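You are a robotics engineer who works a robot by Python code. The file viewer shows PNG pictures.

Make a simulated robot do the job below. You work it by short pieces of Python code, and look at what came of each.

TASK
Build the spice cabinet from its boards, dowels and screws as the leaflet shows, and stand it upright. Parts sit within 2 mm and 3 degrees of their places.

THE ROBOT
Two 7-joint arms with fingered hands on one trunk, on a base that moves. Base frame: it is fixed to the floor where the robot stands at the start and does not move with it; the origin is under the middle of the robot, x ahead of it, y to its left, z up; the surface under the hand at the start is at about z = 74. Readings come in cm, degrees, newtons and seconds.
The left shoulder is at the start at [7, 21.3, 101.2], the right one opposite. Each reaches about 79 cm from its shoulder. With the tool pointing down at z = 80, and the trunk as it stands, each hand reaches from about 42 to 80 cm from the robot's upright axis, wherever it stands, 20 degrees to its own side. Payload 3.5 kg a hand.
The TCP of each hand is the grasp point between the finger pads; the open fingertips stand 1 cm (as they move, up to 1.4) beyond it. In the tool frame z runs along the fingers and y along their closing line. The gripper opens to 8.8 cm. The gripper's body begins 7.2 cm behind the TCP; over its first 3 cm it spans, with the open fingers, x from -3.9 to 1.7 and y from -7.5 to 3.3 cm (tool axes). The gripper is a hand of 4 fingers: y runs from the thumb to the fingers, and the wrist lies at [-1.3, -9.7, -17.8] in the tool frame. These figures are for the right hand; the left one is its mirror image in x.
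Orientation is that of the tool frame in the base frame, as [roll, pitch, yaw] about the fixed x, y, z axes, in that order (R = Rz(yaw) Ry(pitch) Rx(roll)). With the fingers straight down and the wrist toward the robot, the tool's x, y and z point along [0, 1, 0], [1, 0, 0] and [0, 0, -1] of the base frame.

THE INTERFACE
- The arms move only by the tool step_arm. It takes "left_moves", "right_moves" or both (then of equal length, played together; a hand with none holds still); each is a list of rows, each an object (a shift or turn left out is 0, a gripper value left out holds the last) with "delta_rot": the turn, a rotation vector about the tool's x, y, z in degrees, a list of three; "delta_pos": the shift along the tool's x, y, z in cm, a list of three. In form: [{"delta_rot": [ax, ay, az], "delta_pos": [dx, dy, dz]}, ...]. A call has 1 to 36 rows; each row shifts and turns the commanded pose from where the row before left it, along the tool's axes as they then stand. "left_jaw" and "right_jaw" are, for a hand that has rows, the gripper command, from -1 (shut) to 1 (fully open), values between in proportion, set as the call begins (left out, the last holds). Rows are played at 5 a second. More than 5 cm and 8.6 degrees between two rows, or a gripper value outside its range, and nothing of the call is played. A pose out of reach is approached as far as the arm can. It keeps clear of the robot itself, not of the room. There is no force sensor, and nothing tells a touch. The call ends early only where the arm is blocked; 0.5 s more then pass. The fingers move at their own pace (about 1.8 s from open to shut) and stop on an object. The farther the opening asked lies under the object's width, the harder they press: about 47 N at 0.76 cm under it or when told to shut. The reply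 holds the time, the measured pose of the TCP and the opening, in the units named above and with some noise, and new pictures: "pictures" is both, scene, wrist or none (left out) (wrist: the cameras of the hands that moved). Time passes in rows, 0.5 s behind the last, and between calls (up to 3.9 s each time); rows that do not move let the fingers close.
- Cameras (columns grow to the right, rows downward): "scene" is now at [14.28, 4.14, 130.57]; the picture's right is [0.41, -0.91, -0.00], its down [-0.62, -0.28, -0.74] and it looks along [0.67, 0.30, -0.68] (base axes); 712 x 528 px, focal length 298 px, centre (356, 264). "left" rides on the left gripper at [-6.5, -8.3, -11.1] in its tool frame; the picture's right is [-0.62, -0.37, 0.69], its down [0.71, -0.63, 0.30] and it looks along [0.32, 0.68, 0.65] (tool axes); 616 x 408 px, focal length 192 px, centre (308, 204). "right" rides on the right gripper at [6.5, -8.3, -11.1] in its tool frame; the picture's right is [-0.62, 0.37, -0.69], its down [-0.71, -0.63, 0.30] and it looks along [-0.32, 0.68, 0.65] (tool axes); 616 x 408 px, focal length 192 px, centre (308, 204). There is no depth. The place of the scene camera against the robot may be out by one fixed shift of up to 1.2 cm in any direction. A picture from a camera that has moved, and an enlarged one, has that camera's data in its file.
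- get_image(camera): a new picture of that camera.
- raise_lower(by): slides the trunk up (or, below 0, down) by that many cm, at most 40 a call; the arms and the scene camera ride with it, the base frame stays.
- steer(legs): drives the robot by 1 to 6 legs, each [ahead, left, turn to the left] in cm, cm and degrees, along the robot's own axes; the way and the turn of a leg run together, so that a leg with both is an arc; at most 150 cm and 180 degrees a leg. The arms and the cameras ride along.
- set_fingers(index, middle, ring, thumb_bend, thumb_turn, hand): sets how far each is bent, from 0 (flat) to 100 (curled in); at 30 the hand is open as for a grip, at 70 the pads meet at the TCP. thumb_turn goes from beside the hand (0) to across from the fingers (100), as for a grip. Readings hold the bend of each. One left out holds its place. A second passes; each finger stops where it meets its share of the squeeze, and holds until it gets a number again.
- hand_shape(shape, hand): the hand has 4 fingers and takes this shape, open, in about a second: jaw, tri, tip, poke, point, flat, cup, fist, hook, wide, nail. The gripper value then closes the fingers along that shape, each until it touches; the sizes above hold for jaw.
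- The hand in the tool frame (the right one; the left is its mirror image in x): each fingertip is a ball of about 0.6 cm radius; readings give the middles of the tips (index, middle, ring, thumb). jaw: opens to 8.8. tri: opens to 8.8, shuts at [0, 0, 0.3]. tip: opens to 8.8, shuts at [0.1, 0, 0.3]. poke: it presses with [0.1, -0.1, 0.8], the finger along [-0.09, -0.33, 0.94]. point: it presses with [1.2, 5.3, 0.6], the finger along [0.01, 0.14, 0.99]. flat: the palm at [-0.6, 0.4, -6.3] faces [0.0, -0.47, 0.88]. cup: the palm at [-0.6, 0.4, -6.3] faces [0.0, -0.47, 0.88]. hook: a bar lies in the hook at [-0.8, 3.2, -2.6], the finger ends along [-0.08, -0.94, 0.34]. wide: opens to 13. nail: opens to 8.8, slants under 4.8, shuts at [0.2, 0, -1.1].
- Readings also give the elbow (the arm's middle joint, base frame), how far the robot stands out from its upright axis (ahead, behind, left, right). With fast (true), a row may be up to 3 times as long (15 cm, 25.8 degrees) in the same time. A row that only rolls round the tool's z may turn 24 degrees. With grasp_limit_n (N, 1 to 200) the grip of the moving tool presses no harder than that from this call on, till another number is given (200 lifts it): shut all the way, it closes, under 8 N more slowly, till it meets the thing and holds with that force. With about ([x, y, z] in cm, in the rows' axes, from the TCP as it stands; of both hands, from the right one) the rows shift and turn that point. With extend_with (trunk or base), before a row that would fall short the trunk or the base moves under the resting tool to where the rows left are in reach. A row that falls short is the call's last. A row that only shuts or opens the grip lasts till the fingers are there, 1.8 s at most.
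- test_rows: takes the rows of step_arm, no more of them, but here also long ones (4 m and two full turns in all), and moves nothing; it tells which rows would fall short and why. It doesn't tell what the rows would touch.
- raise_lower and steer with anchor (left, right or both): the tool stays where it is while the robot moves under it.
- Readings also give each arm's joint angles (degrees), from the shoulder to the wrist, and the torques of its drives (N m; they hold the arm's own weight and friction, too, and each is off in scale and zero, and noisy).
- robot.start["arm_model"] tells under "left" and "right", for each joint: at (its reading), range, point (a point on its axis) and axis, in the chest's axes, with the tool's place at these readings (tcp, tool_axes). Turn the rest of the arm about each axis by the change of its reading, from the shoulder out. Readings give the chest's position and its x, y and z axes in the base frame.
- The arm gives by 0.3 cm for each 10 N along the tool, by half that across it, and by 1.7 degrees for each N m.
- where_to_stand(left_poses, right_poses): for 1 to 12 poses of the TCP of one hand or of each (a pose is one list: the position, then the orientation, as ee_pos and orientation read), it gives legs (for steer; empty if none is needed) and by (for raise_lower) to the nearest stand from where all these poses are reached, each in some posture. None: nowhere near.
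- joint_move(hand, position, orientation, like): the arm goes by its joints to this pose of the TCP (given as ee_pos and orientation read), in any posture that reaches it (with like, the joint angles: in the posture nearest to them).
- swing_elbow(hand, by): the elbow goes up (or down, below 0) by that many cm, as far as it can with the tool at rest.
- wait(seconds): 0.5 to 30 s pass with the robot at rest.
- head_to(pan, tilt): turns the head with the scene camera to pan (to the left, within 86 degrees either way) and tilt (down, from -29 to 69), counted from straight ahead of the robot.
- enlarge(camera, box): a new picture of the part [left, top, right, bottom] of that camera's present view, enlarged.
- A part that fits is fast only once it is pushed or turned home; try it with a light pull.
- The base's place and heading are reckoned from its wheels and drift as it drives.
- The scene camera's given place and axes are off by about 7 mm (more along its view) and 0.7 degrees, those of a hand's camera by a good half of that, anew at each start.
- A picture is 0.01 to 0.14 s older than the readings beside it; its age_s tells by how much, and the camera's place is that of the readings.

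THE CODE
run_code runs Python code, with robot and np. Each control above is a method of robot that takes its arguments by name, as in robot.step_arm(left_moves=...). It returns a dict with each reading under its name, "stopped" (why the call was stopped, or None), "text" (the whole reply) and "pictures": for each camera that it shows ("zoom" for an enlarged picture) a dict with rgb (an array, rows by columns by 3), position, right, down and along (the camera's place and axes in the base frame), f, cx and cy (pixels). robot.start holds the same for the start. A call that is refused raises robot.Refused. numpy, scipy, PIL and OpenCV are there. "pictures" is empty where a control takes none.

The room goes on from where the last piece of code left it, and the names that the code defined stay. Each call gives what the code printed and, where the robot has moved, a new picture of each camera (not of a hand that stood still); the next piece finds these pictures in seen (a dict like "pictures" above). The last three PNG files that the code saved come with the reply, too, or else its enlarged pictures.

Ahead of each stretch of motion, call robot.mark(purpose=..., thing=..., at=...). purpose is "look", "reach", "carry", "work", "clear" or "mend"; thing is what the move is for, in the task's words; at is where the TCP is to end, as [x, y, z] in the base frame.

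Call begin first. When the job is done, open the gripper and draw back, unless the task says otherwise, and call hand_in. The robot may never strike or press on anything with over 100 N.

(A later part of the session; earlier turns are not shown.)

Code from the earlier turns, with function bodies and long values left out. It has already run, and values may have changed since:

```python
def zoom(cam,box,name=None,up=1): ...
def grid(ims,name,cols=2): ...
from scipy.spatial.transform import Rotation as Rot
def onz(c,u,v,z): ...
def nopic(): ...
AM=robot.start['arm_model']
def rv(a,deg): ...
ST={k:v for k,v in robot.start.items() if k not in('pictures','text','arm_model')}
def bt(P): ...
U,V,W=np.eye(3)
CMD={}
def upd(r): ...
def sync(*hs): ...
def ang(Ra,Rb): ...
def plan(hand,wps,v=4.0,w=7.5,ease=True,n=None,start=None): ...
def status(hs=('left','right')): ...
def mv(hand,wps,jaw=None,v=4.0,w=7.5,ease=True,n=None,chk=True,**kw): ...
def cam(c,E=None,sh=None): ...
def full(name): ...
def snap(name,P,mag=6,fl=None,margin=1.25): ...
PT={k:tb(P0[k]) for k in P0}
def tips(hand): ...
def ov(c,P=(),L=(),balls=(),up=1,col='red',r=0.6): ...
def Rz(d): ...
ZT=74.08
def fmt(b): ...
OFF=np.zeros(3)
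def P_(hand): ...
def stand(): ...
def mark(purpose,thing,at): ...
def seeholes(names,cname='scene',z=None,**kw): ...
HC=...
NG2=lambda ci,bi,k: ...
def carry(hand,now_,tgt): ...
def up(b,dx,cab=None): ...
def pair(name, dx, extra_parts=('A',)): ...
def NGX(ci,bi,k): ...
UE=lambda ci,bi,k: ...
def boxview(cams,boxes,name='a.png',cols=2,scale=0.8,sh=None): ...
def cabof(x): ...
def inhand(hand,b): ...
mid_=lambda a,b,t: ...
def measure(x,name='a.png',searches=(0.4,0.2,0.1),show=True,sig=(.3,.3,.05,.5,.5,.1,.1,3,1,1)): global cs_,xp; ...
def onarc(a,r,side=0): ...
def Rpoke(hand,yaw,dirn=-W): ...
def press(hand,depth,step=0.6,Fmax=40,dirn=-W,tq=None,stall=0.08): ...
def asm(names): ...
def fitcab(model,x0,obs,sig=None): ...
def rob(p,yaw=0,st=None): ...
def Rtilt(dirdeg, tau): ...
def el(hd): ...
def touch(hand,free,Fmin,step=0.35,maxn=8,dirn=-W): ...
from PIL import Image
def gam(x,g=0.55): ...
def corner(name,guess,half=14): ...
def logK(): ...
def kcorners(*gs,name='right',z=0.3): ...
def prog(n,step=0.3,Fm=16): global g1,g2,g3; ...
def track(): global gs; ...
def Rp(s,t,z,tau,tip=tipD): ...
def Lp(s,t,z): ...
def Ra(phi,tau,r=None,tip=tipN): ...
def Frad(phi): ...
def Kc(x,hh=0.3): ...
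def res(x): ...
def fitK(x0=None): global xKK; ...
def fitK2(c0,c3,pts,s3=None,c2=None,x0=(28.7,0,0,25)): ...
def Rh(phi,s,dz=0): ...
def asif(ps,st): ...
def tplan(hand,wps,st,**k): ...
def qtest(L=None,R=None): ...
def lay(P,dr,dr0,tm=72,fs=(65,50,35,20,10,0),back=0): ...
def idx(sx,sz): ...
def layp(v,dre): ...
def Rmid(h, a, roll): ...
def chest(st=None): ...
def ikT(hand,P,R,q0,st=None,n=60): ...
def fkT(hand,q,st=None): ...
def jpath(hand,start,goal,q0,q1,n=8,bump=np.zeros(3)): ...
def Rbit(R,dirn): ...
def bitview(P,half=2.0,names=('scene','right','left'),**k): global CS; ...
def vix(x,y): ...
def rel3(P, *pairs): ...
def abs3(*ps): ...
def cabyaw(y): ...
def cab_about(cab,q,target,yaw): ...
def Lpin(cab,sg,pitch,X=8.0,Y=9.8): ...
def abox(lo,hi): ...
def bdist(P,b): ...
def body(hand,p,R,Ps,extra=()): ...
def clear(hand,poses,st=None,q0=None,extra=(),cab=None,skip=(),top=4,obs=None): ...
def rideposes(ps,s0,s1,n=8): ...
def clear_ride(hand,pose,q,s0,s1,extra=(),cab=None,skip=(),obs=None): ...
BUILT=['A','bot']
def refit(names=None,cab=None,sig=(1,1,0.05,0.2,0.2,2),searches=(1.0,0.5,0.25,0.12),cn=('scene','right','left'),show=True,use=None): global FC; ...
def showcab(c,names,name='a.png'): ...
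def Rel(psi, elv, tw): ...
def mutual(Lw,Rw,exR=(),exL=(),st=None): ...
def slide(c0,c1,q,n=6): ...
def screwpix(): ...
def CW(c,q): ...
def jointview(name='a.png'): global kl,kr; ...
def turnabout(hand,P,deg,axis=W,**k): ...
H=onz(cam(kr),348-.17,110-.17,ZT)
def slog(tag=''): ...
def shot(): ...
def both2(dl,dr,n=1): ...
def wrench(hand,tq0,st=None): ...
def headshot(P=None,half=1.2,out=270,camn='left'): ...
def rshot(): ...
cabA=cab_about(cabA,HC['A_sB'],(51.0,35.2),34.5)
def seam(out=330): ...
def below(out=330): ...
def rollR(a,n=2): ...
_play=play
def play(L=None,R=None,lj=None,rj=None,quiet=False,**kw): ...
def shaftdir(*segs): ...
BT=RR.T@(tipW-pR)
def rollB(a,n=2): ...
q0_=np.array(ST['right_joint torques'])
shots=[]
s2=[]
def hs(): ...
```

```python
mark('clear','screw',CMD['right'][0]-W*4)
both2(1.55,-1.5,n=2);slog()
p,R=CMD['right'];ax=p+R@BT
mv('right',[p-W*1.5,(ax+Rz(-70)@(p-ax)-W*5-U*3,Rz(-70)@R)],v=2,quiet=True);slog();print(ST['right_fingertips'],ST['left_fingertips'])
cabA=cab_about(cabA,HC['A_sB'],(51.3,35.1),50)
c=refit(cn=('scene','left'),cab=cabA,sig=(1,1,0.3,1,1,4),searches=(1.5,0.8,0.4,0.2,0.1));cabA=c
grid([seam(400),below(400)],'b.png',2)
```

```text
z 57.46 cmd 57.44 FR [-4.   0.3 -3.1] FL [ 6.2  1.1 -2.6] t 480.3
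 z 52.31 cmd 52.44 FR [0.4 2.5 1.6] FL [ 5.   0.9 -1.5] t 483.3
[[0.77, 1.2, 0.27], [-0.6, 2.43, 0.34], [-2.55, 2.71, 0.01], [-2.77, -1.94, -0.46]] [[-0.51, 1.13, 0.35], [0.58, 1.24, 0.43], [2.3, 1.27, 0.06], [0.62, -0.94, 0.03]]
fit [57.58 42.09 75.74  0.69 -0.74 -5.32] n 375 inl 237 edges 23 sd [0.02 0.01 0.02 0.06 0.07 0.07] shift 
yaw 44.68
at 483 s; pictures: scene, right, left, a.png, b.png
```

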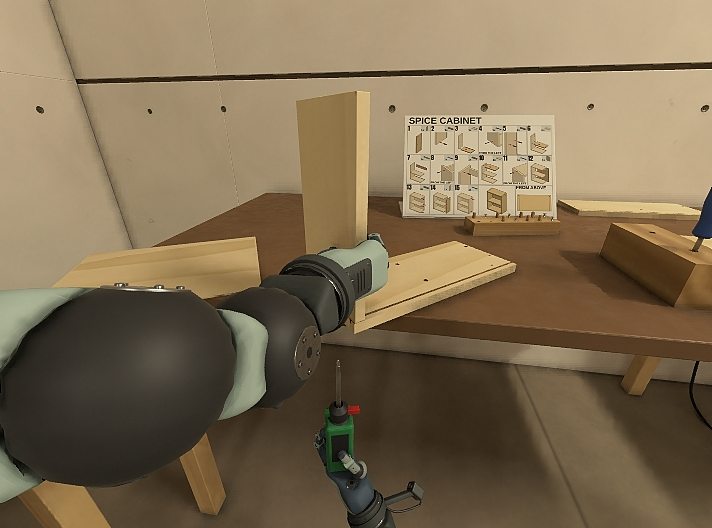

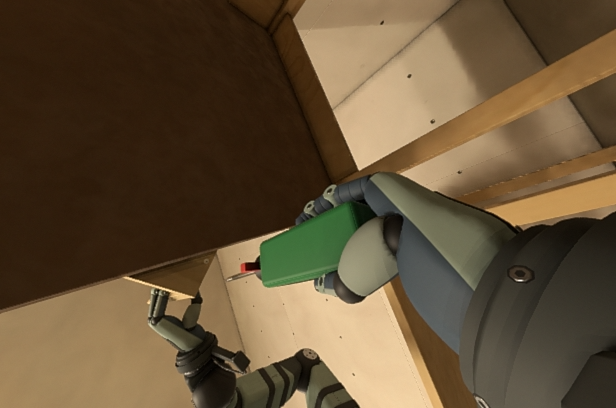

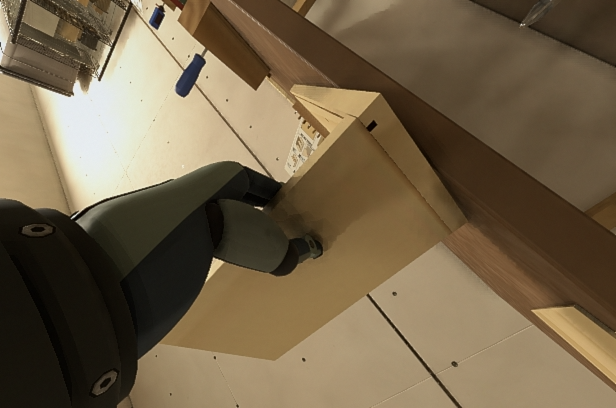

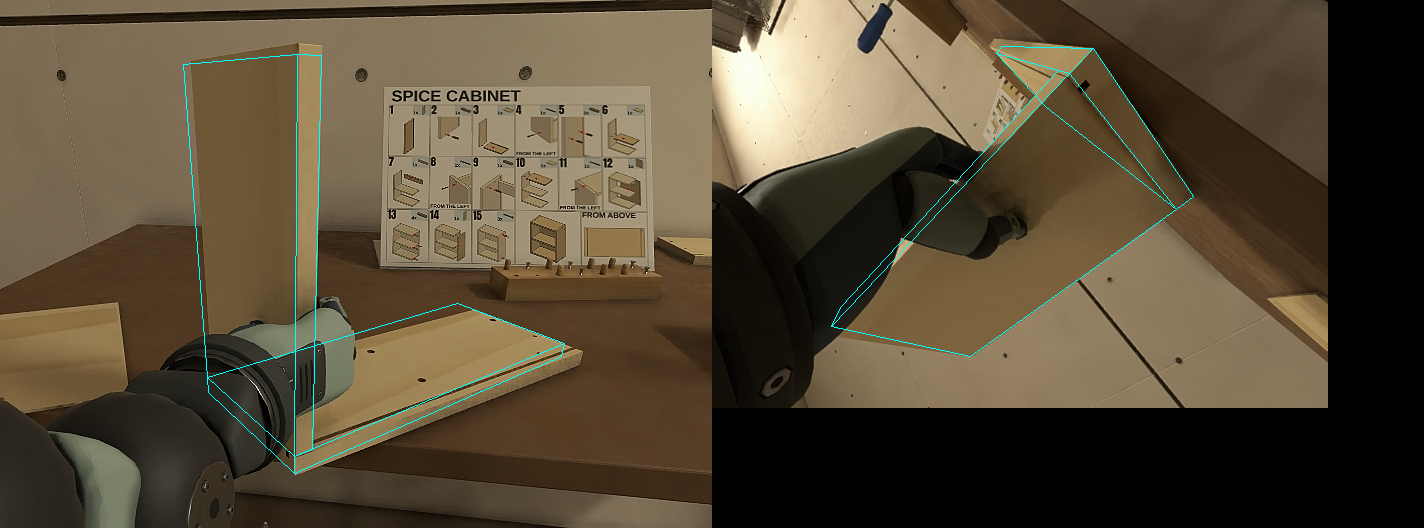

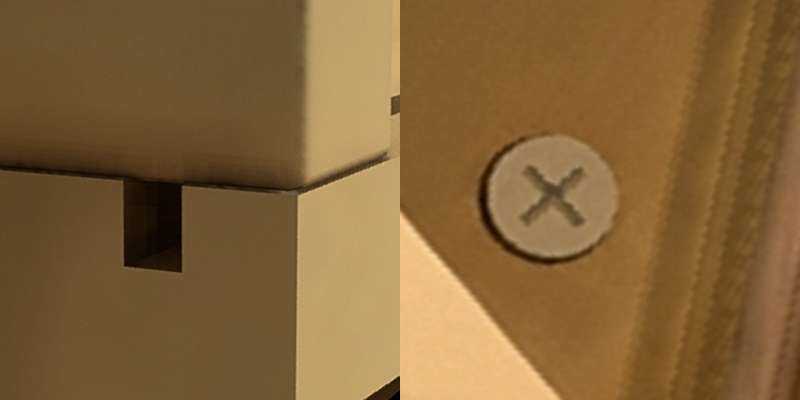

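```python
print(P_('left')[0],CMD['left'][0],np.degrees(np.arctan2(*CMD['left'][1][[1,0],2])))
m=asm(BUILT);m.R0=cabyaw(44.5);fs=full('scene');fl=full('left')
x=fitcab(m,np.r_[cabA[0],0,0,0],[(fs,[-1.5,14,34],516,270),(fs,[0,14,34],516,263),(fs,[0,0,34],458,241),(fs,[-1.5,14,0],355,333),(fs,[25,14,1.5],369,92),(fs,[25,0,0],297,100),(fl,[-1.5,14,0],381,93),(fl,[-1.5,0,0],467,222),(fl,[25,0,0],274,360)],np.array([2,2,1,2,2,5]))
cabA=(x[:3],Rot.from_rotvec(np.radians(x[3:6])).as_matrix()@m.R0);pl,Rl=CMD['left'];print('pinch in cab',(pl-cabA[0])@cabA[1])
def Lpath(p1,dpsi,n=6):
    pl,Rl=CMD['left'];return [(pl+(np.array(p1)-pl)*t,Rz(dpsi*t)@Rl) for t in np.arange(1,n+1)/n]
z=pl[2]-0.25
for v in (33,36,39):
  for dpsi in (-60,-72):
    print(v,dpsi,qtest(L=plan('left',Lpath([65.6,v,z],dpsi),v=2,w=5)))
nopic()
```

```text
[50.78 34.69 83.08] [50.69 34.62 83.18] 26.800000000000008
pts [57.55 41.56 76.02  0.46 -0.25 -2.93] 6.7
pinch in cab [7.24 9.67 0.61]
33 -60 (True, 'every row is in reach ')
33 -72 (True, 'every row is in reach ')
36 -60 (True, 'every row is in reach ')
36 -72 (True, 'every row is in reach ')
39 -60 (True, 'every row is in reach ')
39 -72 (True, 'every row is in reach ')
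at 483 s; pictures: scene, n.png
```

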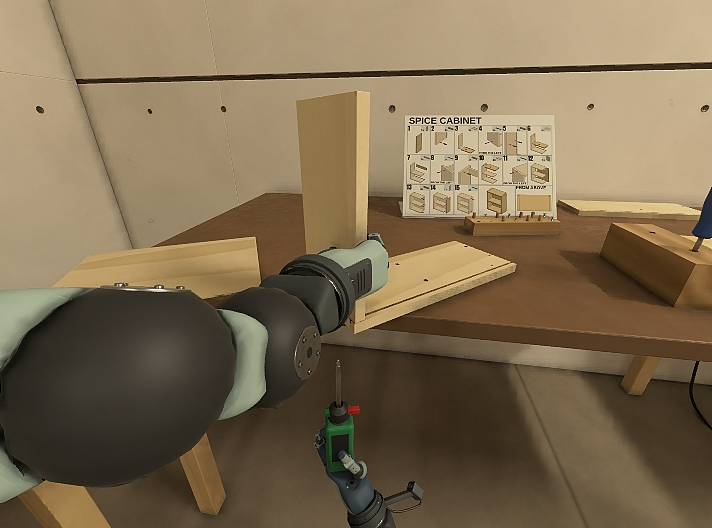

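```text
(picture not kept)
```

```python
pl,Rl=CMD['left'];p1=np.array([65.6,37,pl[2]-0.25])
def Lp2(t,dpsi): return (pl+(p1-pl)*min(1,t*1.25),Rz(dpsi*t)@Rl@rv([0,1,0],9*min(1,t*2.5)))
print(Lp2(1,-70)[1][:,2],(Lp2(1,-70)[0]+Lp2(1,-70)[1]@[-6.5,-8.3,-11.1]))
```

```text
[ 0.73 -0.68  0.07] [63.54 50.32 75.67]
at 483 s; pictures: none, as the robot has not moved
```

```python
def Lp2(t,dpsi=-70): return (pl+(p1-pl)*min(1,t*1.25),Rz(dpsi*t)@Rl@rv([0,1,0],-9*min(1,t*2.5)))
print(Lp2(1)[1][:,2],(Lp2(1)[0]+Lp2(1)[1]@[-6.5,-8.3,-11.1]),qtest(L=plan('left',[Lp2(t) for t in np.arange(1,11)/10],v=2,w=5)))
mark('work','left side with bottom board',p1)
mv('left',[Lp2(t) for t in (.15,.3,.45,.6,.75)],v=1.6,w=4.5,grasp_limit_n=32);print(ST['left_fingertips'])
```

```text
[ 0.71 -0.66 -0.24] [62.28 51.5  79.31] (True, 'every row is in reach ')
left at [64.65 36.91 83.06] dev [-0.02  0.06  0.11] rot [-0.2 -0.2  0.7] open 0.71 q [124, 27, 76, 62, 8, -46, -147]
[[-0.47, 1.17, 0.38], [0.66, 1.2, 0.44], [2.31, 1.2, 0.11], [0.82, -1.03, 0.04]]
at 487 s; pictures: scene, left
```

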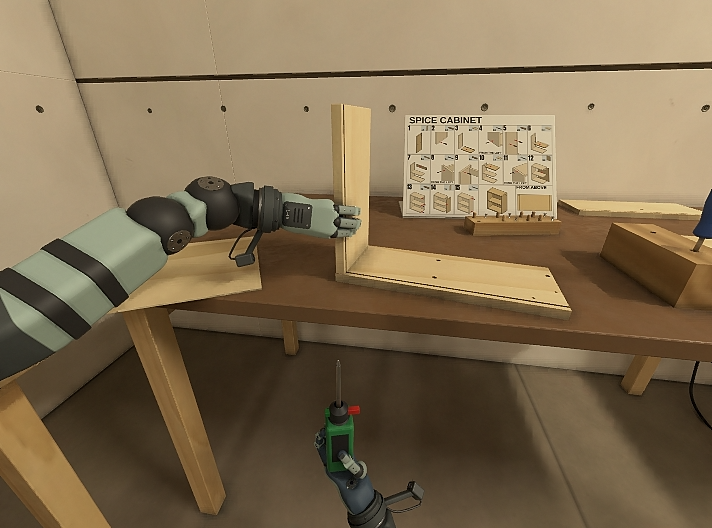

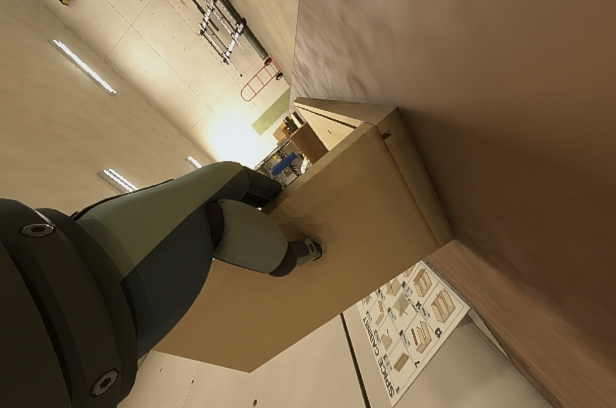

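```python
def cabpts(obs,c0,sig=(3,3,.3,.5,.5,20)):
    m=asm(BUILT);m.R0=c0[1];x=fitcab(m,np.r_[c0[0],0,0,0],obs,np.array(sig,float));return (x[:3],Rot.from_rotvec(np.radians(x[3:6])).as_matrix()@m.R0)
def yawof(c): return float(np.degrees(np.arctan2(-c[1][1,1],-c[1][0,1])))
fs=full('scene')
c=cabpts([(fs,[-1.5,14,34],571,318),(fs,[0,14,34],571,309),(fs,[0,0,34],551,267),(fs,[-1.5,14,0],336,281),(fs,[25,14,0],332,104),(fs,[25,0,1.5],369,108)],(np.array([74,36,75.58]),cabyaw(-10)))
c=refit(cn=('scene',),cab=c,sig=(1,1,0.1,.3,.3,2),searches=(0.5,0.25,0.12));cabA=c
print('pinch in cab',(P_('left')[0]-c[0])@c[1],'hand yaw',np.degrees(np.arctan2(*CMD['left'][1][[1,0],2])),CW(c,HC['A_sT']))
print('edge',[onz(cam(fs),*q,ZT).round(1) for q in [(300,309),(500,328),(700,344)]])
```

```text
pts [74.29 35.41 75.69 -0.43  0.24  0.82] 5.4
fit [74.2  35.68 75.7   0.37 -0.12  0.15] n 354 inl 280 edges 13 sd [0.04 0.02 0.02 0.04 0.1  0.12] shift 
yaw -9.03
pinch in cab [7.34 9.64 0.29] hand yaw -25.700000000000003 [60.09  4.25 75.76]
edge [array([51.5, 41. , 74.1]), array([51.8, 13.7, 74.1]), array([52.7, -9.4, 74.1])]
at 487 s; pictures: a.png
```

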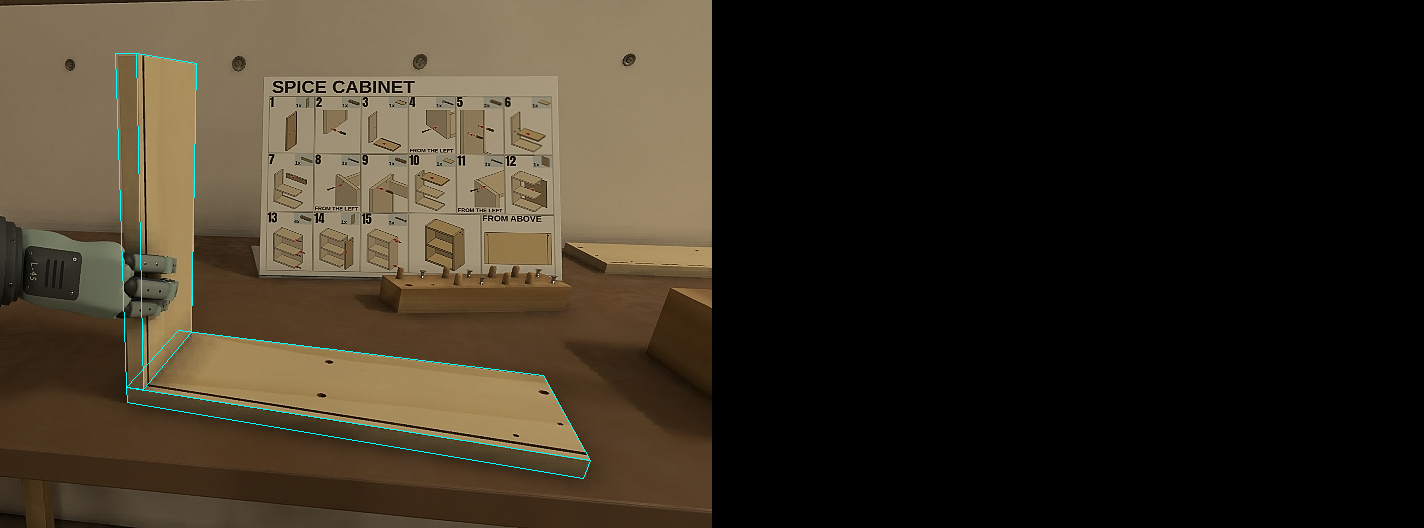

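```python
pl,Rl=CMD['left']
for u_,dp in ((66.6,-20),(65.9,-18.5)):
    wp=[(pl+(np.array([u_,37,pl[2]])-pl)*t,Rz(dp*t)@Rl) for t in (.5,1)]
    ok,msg=qtest(L=plan('left',wp,v=1.5,w=3.5));print(u_,ok,msg)
    if ok: break
mv('left',wp,v=1.5,w=3.5)
c0=cab_about(cabA,[0,9.64,.29],CMD['left'][0],-9+dp)
c=refit(cn=('scene',),cab=c0,sig=(1,1,0.1,.3,.3,2),searches=(0.8,0.4,0.2,0.12));cabA=c
print(CW(c,HC['A_sT']),CW(c,HC['A_sR']))
kr=snap('right',CW(c,[[-1.5,14,24],[-1.5,14,35],[-1.5,5,35]]));Image.fromarray(gam(kr['rgb'],.6)).save('b.png')
```

```text
66.6 True every row is in reach 
left at [66.2  36.95 83.  ] dev [-0.4  -0.05  0.05] rot [ 0.  -0.   6.2] open 0.75 q [115, 7, 78, 16, 0, -83, -148]
fit [75.21 33.14 75.68 -0.02  0.06  5.12] n 340 inl 262 edges 12 sd [0.04 0.03 0.02 0.05 0.1  0.15] shift 
yaw -23.88
[53.51  6.38 75.72] [52.21 10.67 75.72]
at 489 s; pictures: scene, left, a.png, b.png
```

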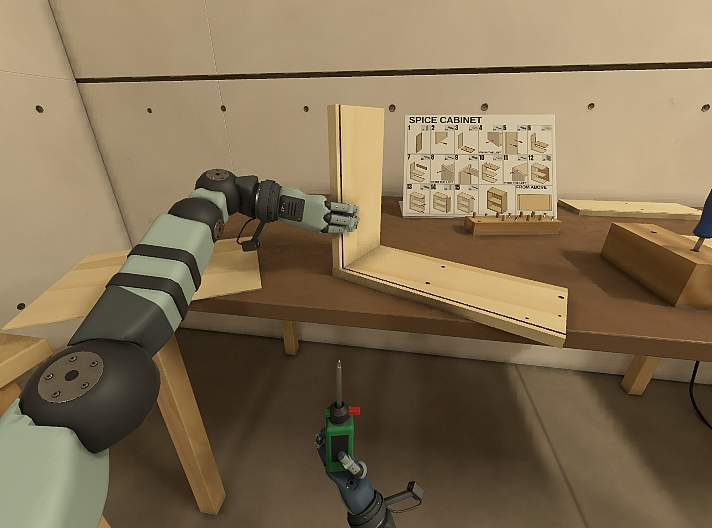

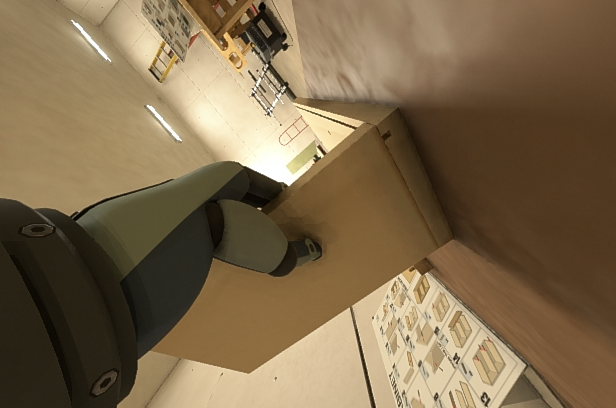

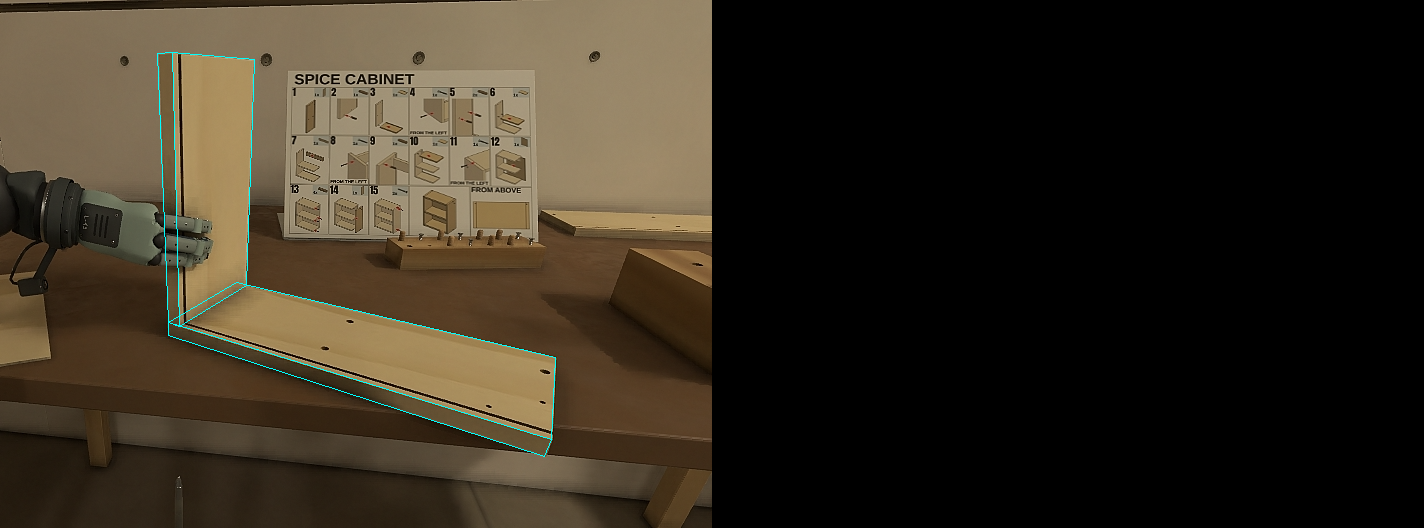

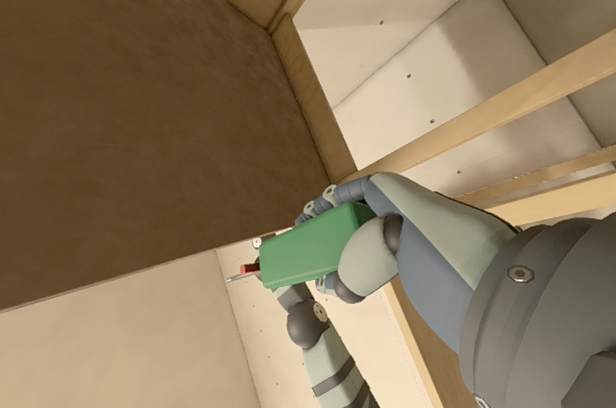

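```python
print([k for k in ST if not k.startswith(('left_','right_'))])
r=upd(robot.wait(seconds=0.5));status();print(r['text'][:200]);print(robot.test_rows(left_moves=[{'delta_rot':[0,0,0]}])['text'][:400])
print(bt(tips('left')[0]-OFF))
```

```text
['stopped', 'time_s', 'trunk travel left (down, up)', 'robot x, y, heading', 'stands out', 'chest position', 'chest axes', 'head pan, tilt', "right joints allow a turn about the tool's z of", "left joints allow a turn about the tool's z of", 'cut short', 'stopped in row 3 (right hand)']
left at [66.22 36.94 83.01] dev [-0.38 -0.06  0.06] rot [-0.   0.   6.2] open 0.75 q [115, 7, 78, 16, 0, -83, -147]
right at [49.4  34.42 52.3 ] dev [-0.11  0.04 -0.14] rot [ 0.  -0.2  0.2] open 2.39 q [31, 14, 104, 80, -57, -36, 49]
time_s: 489.6
left_ee_pos: [50.0, 58.79, 83.01]
left_orientation: [179.8, -76.0, -19.7]
left_opening: 0.75
left_shape: jaw
left_bend: [64.0, 64.0, 64.0, 65.0, 100.0]
left_fingertips: [[-0.47, 1.17, 0.
every row is in reach
left fingertips at the last pose, as now bent (base frame): [[49.5, 57.5, 82.3], [49.8, 57.4, 83.4], [49.9, 57.4, 85.2], [50.3, 59.5, 83.6]]
[49.84 57.6  82.46]
at 490 s; pictures: scene
```

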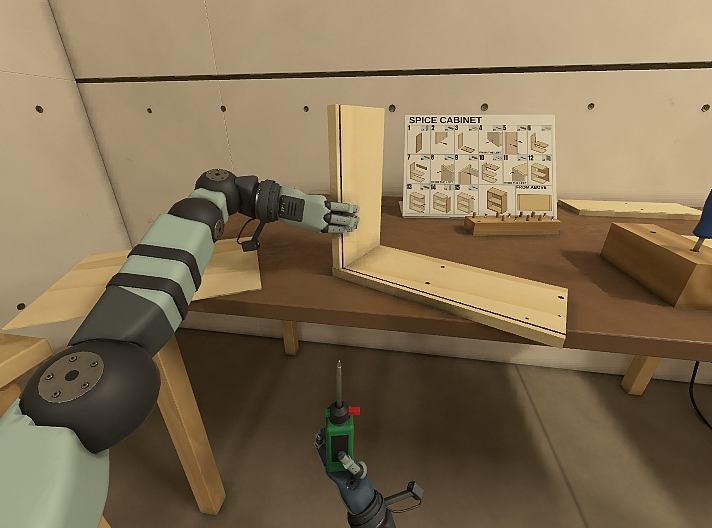

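```python
def play(L=None,R=None,lj=None,rj=None,quiet=False,**kw):
    for k in [k for k in ST if 'out of reach' in k]: del ST[k]
    r=_play(L,R,lj,rj,quiet,**kw)
    bad=[k for k in r if 'out of reach' in k]
    for hd,x in (('left',L),('right',R)):
        if x is not None and (ang(P_(hd)[1],CMD[hd][1])>3.5 or np.linalg.norm(P_(hd)[0]-CMD[hd][0])>3): bad.append(hd+' deviates')
    if bad:
        print('SHORT',[(k,r.get(k)) for k in bad]);status();sync(*set(k.split()[0] for k in bad));raise RuntimeError('short')
    return r
sync('left');pl,Rl=CMD['left']
mv('left',[(np.array([65.1,37,pl[2]-0.1]),Rz(-2.6)@Rl)],n=3)
c=refit(cn=('scene',),cab=cab_about(cabA,[0,9.64,.29],CMD['left'][0],-26.5),sig=(1,1,0.1,.3,.3,2),searches=(0.8,0.4,0.2,0.12));cabA=c
print(CW(c,HC['A_sT']),CW(c,HC['A_sR']))
m=seeholes([]);fs=full('scene')
for k in ('A_sT','A_sR','A_dT','A_d1','A_d2'): PT[k]=CW(c,HC[k])*[1,1,0]+W*75.58
m=seeholes(['A_sT','A_sR','A_dT','A_d1','A_d2']);print(m)
```

```text
left at [65.01 37.11 82.92] dev [-0.09  0.11  0.01] rot [-0.2  0.2  0.4] open 0.75 q [116, 11, 79, 24, -1, -82, -147]
fit [73.98 33.03 75.7  -0.03 -0.05  1.52] n 378 inl 293 edges 13 sd [0.02 0.03 0.02 0.05 0.1  0.13] shift 
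yaw -24.98
[51.78  6.69 75.7 ] [50.56 11.01 75.69]
{'A_sT': array([51.9 ,  6.58, 75.58]), 'A_sR': array([50.68, 10.98, 75.58]), 'A_dT': array([56.91,  4.24, 75.58]), 'A_d1': array([64.82, 20.  , 75.58]), 'A_d2': array([58.36, 23.02, 75.58])}
at 491 s; pictures: scene, left, a.png
```

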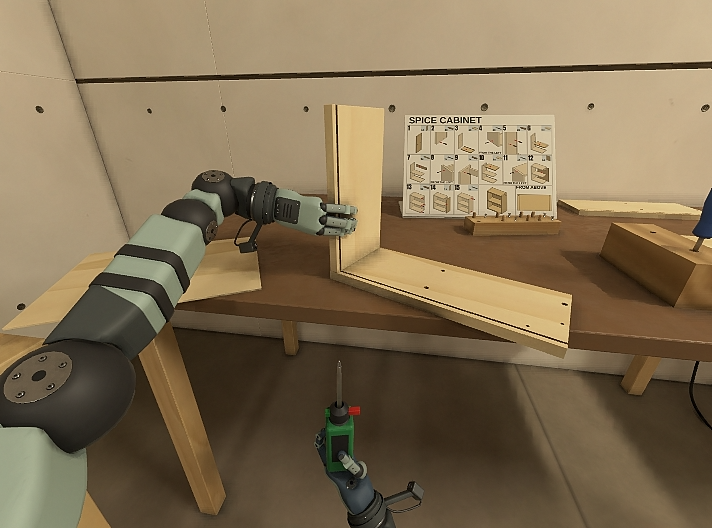

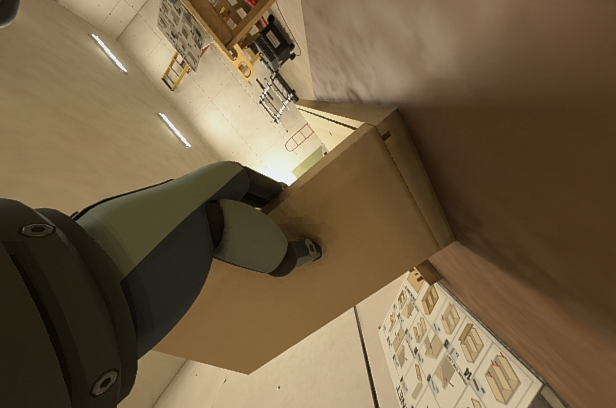

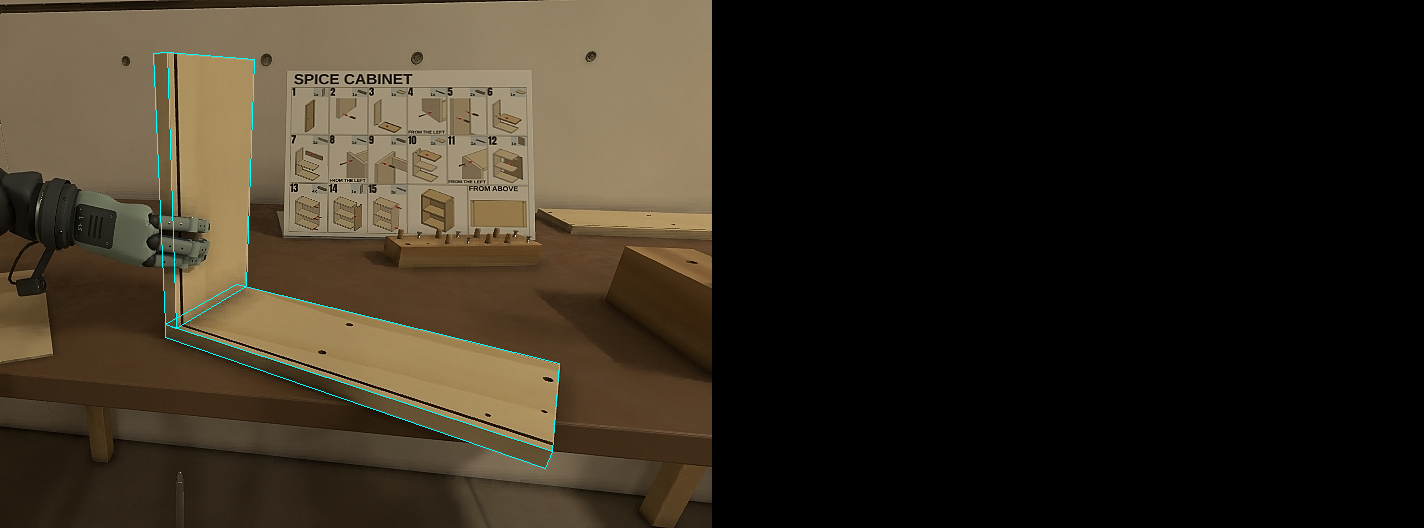

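```python
import time, inspect, types
fs=[k for k,v in globals().items() if isinstance(v,types.FunctionType) and not k.startswith('_')]
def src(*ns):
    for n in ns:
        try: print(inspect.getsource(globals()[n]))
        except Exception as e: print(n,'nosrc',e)
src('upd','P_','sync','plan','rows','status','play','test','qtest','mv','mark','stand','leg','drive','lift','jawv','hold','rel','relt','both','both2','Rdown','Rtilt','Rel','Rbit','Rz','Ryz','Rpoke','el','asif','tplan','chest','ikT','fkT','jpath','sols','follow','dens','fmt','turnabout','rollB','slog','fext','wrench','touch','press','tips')
```

```text
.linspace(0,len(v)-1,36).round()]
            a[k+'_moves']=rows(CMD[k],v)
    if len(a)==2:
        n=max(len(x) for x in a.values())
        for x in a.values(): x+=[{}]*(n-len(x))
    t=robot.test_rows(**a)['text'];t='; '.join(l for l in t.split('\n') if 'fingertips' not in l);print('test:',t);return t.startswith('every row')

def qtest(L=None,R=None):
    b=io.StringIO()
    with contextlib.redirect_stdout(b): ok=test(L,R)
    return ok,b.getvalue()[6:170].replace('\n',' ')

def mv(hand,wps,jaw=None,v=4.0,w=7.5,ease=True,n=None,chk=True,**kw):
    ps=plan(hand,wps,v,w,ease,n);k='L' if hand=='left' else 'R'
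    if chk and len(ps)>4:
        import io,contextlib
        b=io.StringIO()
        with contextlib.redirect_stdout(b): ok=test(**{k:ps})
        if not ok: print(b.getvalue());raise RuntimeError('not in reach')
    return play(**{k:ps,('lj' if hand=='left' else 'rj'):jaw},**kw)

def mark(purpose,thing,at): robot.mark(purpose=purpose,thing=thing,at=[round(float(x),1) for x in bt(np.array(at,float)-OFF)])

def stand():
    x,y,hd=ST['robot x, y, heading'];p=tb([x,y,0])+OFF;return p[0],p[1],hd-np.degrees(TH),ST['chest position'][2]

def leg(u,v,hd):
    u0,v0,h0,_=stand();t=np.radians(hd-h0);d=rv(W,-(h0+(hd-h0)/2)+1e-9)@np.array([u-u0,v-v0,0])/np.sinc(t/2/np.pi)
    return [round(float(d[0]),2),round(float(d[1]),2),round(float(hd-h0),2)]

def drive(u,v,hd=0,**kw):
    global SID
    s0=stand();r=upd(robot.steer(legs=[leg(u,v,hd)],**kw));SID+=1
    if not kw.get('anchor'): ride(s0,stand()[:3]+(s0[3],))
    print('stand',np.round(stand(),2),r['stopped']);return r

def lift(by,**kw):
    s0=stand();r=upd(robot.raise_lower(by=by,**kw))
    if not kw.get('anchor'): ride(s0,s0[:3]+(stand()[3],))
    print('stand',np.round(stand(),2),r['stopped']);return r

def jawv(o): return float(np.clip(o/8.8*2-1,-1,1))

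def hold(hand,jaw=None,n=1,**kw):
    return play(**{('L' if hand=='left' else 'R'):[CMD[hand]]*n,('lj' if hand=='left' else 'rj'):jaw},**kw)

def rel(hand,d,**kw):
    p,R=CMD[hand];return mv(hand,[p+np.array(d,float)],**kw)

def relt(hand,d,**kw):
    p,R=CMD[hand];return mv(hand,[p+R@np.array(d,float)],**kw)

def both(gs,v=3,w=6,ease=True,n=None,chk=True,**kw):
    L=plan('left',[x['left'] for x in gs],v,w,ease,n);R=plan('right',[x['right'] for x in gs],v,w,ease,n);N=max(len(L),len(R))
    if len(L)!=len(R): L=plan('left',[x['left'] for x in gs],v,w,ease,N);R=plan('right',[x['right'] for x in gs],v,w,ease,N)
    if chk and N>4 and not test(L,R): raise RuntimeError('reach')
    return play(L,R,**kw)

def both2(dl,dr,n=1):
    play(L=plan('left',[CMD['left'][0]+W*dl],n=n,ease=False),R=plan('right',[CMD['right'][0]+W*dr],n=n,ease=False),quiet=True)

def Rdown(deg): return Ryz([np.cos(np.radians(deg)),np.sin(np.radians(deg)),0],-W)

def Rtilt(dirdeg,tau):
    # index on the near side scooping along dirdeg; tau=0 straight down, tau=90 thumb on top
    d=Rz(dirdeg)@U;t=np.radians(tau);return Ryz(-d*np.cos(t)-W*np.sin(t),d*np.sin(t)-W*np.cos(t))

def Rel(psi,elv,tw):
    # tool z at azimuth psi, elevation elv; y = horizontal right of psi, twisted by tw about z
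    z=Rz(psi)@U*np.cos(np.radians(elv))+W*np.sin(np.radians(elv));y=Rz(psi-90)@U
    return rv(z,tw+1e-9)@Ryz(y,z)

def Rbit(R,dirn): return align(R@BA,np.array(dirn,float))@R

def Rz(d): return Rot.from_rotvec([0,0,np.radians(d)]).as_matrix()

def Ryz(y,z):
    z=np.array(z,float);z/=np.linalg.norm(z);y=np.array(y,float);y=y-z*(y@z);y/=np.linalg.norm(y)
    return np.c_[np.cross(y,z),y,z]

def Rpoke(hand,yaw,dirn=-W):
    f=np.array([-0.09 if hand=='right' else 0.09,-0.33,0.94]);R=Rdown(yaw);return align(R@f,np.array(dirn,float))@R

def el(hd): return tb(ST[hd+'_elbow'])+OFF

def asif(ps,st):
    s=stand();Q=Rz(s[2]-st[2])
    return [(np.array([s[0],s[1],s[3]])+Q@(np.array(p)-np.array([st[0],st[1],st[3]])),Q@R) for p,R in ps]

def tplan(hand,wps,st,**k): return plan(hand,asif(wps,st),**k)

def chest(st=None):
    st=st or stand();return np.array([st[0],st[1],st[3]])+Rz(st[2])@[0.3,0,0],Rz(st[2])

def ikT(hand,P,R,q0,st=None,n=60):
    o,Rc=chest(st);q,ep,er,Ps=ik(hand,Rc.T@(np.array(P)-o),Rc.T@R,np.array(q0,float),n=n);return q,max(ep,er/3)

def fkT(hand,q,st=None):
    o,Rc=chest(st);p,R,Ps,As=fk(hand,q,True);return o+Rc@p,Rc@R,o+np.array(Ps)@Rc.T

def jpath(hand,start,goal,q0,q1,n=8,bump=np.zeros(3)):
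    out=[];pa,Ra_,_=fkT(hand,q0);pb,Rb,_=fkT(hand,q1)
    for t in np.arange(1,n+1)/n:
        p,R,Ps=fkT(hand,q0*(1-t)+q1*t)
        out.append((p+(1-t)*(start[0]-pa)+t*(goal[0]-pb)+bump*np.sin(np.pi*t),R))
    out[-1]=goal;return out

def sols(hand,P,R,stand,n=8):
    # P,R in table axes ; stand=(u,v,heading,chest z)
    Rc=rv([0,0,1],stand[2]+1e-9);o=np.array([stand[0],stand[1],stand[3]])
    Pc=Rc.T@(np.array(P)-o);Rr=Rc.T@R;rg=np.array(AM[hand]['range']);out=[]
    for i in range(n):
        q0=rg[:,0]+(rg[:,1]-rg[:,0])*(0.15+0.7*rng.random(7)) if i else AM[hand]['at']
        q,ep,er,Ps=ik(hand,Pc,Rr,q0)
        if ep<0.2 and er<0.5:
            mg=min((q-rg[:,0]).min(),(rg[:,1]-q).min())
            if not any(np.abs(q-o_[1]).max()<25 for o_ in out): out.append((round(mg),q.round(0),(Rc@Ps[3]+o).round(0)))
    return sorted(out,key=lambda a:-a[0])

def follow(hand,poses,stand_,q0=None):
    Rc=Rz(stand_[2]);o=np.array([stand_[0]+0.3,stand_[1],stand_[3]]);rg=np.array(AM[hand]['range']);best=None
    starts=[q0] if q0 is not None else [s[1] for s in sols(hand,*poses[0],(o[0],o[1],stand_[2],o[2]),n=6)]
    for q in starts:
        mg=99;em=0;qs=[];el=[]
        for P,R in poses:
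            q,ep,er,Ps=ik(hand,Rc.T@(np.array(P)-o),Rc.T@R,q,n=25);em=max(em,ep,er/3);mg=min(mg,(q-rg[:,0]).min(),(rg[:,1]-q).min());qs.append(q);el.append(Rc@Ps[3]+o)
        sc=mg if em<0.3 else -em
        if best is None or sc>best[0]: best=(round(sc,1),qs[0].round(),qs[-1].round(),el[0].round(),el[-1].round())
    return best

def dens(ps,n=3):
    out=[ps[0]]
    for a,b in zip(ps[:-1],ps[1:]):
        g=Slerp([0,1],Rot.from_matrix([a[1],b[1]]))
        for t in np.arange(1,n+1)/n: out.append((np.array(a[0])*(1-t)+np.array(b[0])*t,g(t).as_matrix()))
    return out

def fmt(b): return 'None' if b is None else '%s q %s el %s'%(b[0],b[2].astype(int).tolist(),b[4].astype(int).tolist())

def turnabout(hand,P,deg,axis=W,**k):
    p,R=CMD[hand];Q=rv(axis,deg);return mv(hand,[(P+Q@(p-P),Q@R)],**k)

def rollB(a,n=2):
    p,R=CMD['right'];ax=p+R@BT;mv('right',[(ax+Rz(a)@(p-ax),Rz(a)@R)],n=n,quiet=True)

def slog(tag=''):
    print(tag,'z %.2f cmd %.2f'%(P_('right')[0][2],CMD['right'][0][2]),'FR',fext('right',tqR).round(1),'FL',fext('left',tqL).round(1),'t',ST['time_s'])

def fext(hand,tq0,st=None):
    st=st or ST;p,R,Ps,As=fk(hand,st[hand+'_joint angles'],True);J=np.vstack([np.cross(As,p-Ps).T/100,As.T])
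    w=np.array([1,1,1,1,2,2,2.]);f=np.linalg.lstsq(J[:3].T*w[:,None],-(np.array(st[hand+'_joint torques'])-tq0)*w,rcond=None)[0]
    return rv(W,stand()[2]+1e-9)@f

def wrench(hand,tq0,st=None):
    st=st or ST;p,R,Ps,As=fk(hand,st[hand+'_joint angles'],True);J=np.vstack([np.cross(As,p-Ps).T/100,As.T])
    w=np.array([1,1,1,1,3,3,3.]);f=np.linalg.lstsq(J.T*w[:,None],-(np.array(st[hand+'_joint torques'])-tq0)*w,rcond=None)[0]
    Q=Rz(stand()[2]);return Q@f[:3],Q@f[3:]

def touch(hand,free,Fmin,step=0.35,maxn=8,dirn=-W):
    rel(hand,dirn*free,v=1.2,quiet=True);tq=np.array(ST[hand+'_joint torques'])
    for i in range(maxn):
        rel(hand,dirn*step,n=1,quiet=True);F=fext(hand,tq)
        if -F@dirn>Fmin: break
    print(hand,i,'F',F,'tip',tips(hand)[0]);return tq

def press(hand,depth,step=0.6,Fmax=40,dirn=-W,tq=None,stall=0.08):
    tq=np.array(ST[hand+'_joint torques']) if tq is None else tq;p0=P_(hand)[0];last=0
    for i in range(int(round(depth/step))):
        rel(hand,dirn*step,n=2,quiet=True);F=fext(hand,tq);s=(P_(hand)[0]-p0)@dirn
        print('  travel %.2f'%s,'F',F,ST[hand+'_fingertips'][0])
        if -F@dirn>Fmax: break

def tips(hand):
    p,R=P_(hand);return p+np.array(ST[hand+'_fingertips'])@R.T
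at 491 s; pictures: none, as the robot has not moved
```

```python
CAB=cabA
status();print(stand())
ims=[full(n) for n in ('scene','left','right')]
grid([ov(ims[0],up=1.4)],'a.png',1)
grid([ov(i) for i in ims[1:]],'b.png',2)
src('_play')
print([k for k in ST])
print(AM['right']['range'],AM['left']['range'])
```

```text
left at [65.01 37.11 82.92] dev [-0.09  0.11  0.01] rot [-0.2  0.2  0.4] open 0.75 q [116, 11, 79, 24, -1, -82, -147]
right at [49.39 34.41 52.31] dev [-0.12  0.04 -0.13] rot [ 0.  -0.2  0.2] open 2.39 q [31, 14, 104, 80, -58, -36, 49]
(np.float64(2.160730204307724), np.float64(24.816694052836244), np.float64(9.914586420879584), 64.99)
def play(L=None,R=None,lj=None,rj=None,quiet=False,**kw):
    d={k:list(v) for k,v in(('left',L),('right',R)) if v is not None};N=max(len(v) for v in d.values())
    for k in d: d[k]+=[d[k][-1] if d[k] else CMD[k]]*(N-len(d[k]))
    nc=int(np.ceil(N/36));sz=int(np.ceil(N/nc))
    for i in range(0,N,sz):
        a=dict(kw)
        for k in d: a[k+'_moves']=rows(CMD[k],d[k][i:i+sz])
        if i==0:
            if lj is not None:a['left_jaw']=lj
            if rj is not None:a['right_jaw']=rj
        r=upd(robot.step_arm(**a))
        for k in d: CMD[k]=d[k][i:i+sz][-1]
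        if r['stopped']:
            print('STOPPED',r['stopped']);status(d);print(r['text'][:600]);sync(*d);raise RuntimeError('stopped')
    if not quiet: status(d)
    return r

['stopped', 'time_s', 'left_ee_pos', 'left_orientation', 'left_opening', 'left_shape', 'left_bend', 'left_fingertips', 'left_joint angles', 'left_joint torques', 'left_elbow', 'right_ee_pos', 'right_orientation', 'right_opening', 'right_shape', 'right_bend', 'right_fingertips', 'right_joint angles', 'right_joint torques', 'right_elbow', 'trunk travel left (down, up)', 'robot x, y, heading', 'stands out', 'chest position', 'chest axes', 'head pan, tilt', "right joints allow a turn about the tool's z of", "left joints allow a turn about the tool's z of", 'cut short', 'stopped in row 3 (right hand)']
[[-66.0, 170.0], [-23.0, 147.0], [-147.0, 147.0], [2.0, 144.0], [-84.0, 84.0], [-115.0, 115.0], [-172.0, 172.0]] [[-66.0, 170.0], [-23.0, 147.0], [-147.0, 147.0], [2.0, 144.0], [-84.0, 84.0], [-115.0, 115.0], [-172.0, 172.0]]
at 491 s; pictures: a.png, b.png
```

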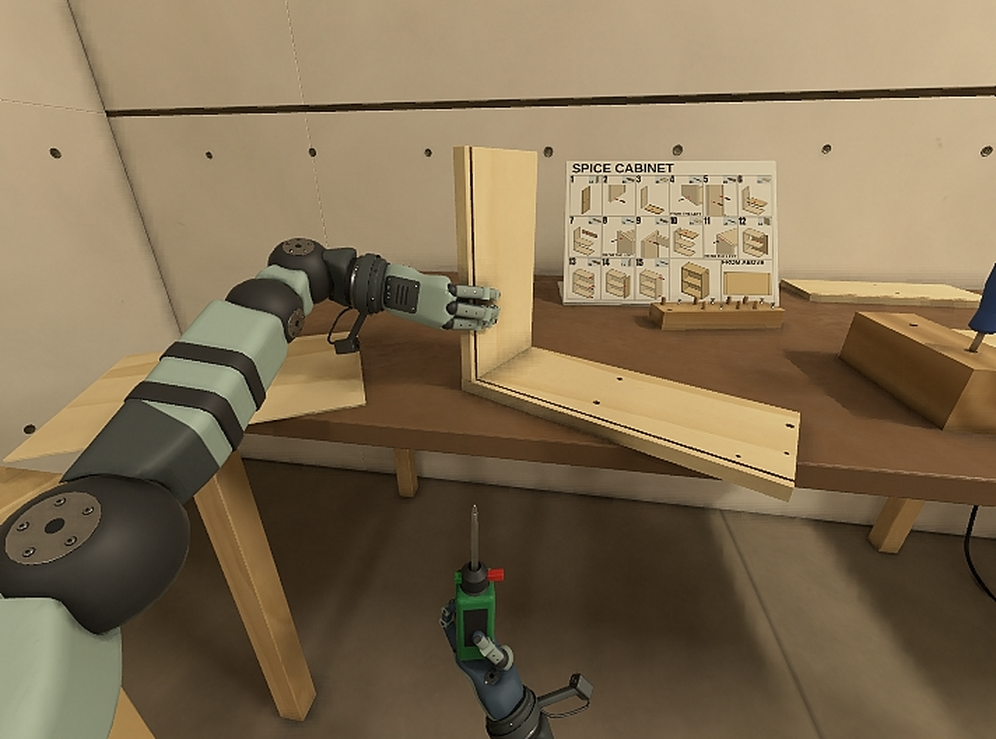

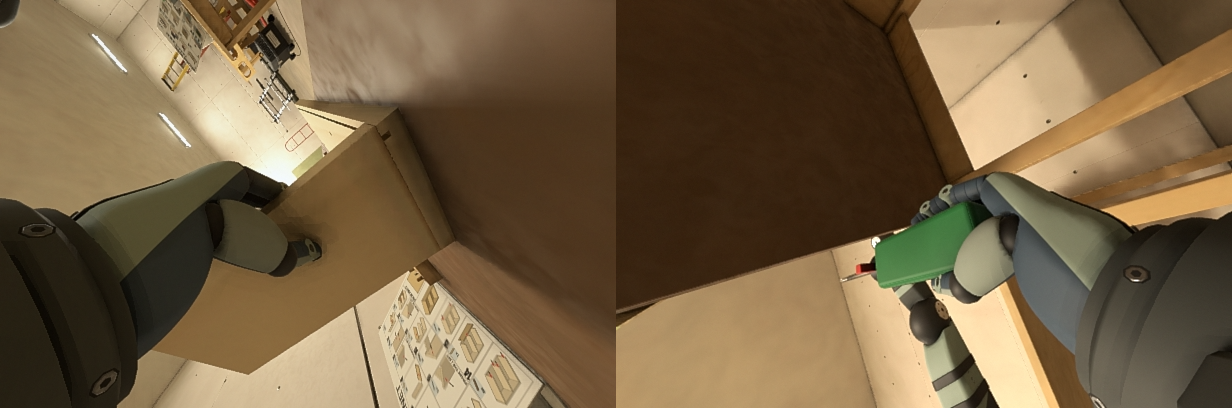

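```python
z=zoom('scene',[398,112,560,222]);Image.fromarray(z['rgb']).resize((1424,int(1424*z['rgb'].shape[0]/z['rgb'].shape[1])),Image.LANCZOS).save('a.png')
z=zoom('scene',[398,135,516,222]);Image.fromarray(z['rgb']).resize((1424,int(1424*z['rgb'].shape[0]/z['rgb'].shape[1])),Image.LANCZOS).save('b.png')
z=zoom('scene',[452,135,570,222]);Image.fromarray(z['rgb']).resize((1424,int(1424*z['rgb'].shape[0]/z['rgb'].shape[1])),Image.LANCZOS).save('c.png')
```

```text
at 491 s; pictures: a.png, b.png, c.png
```

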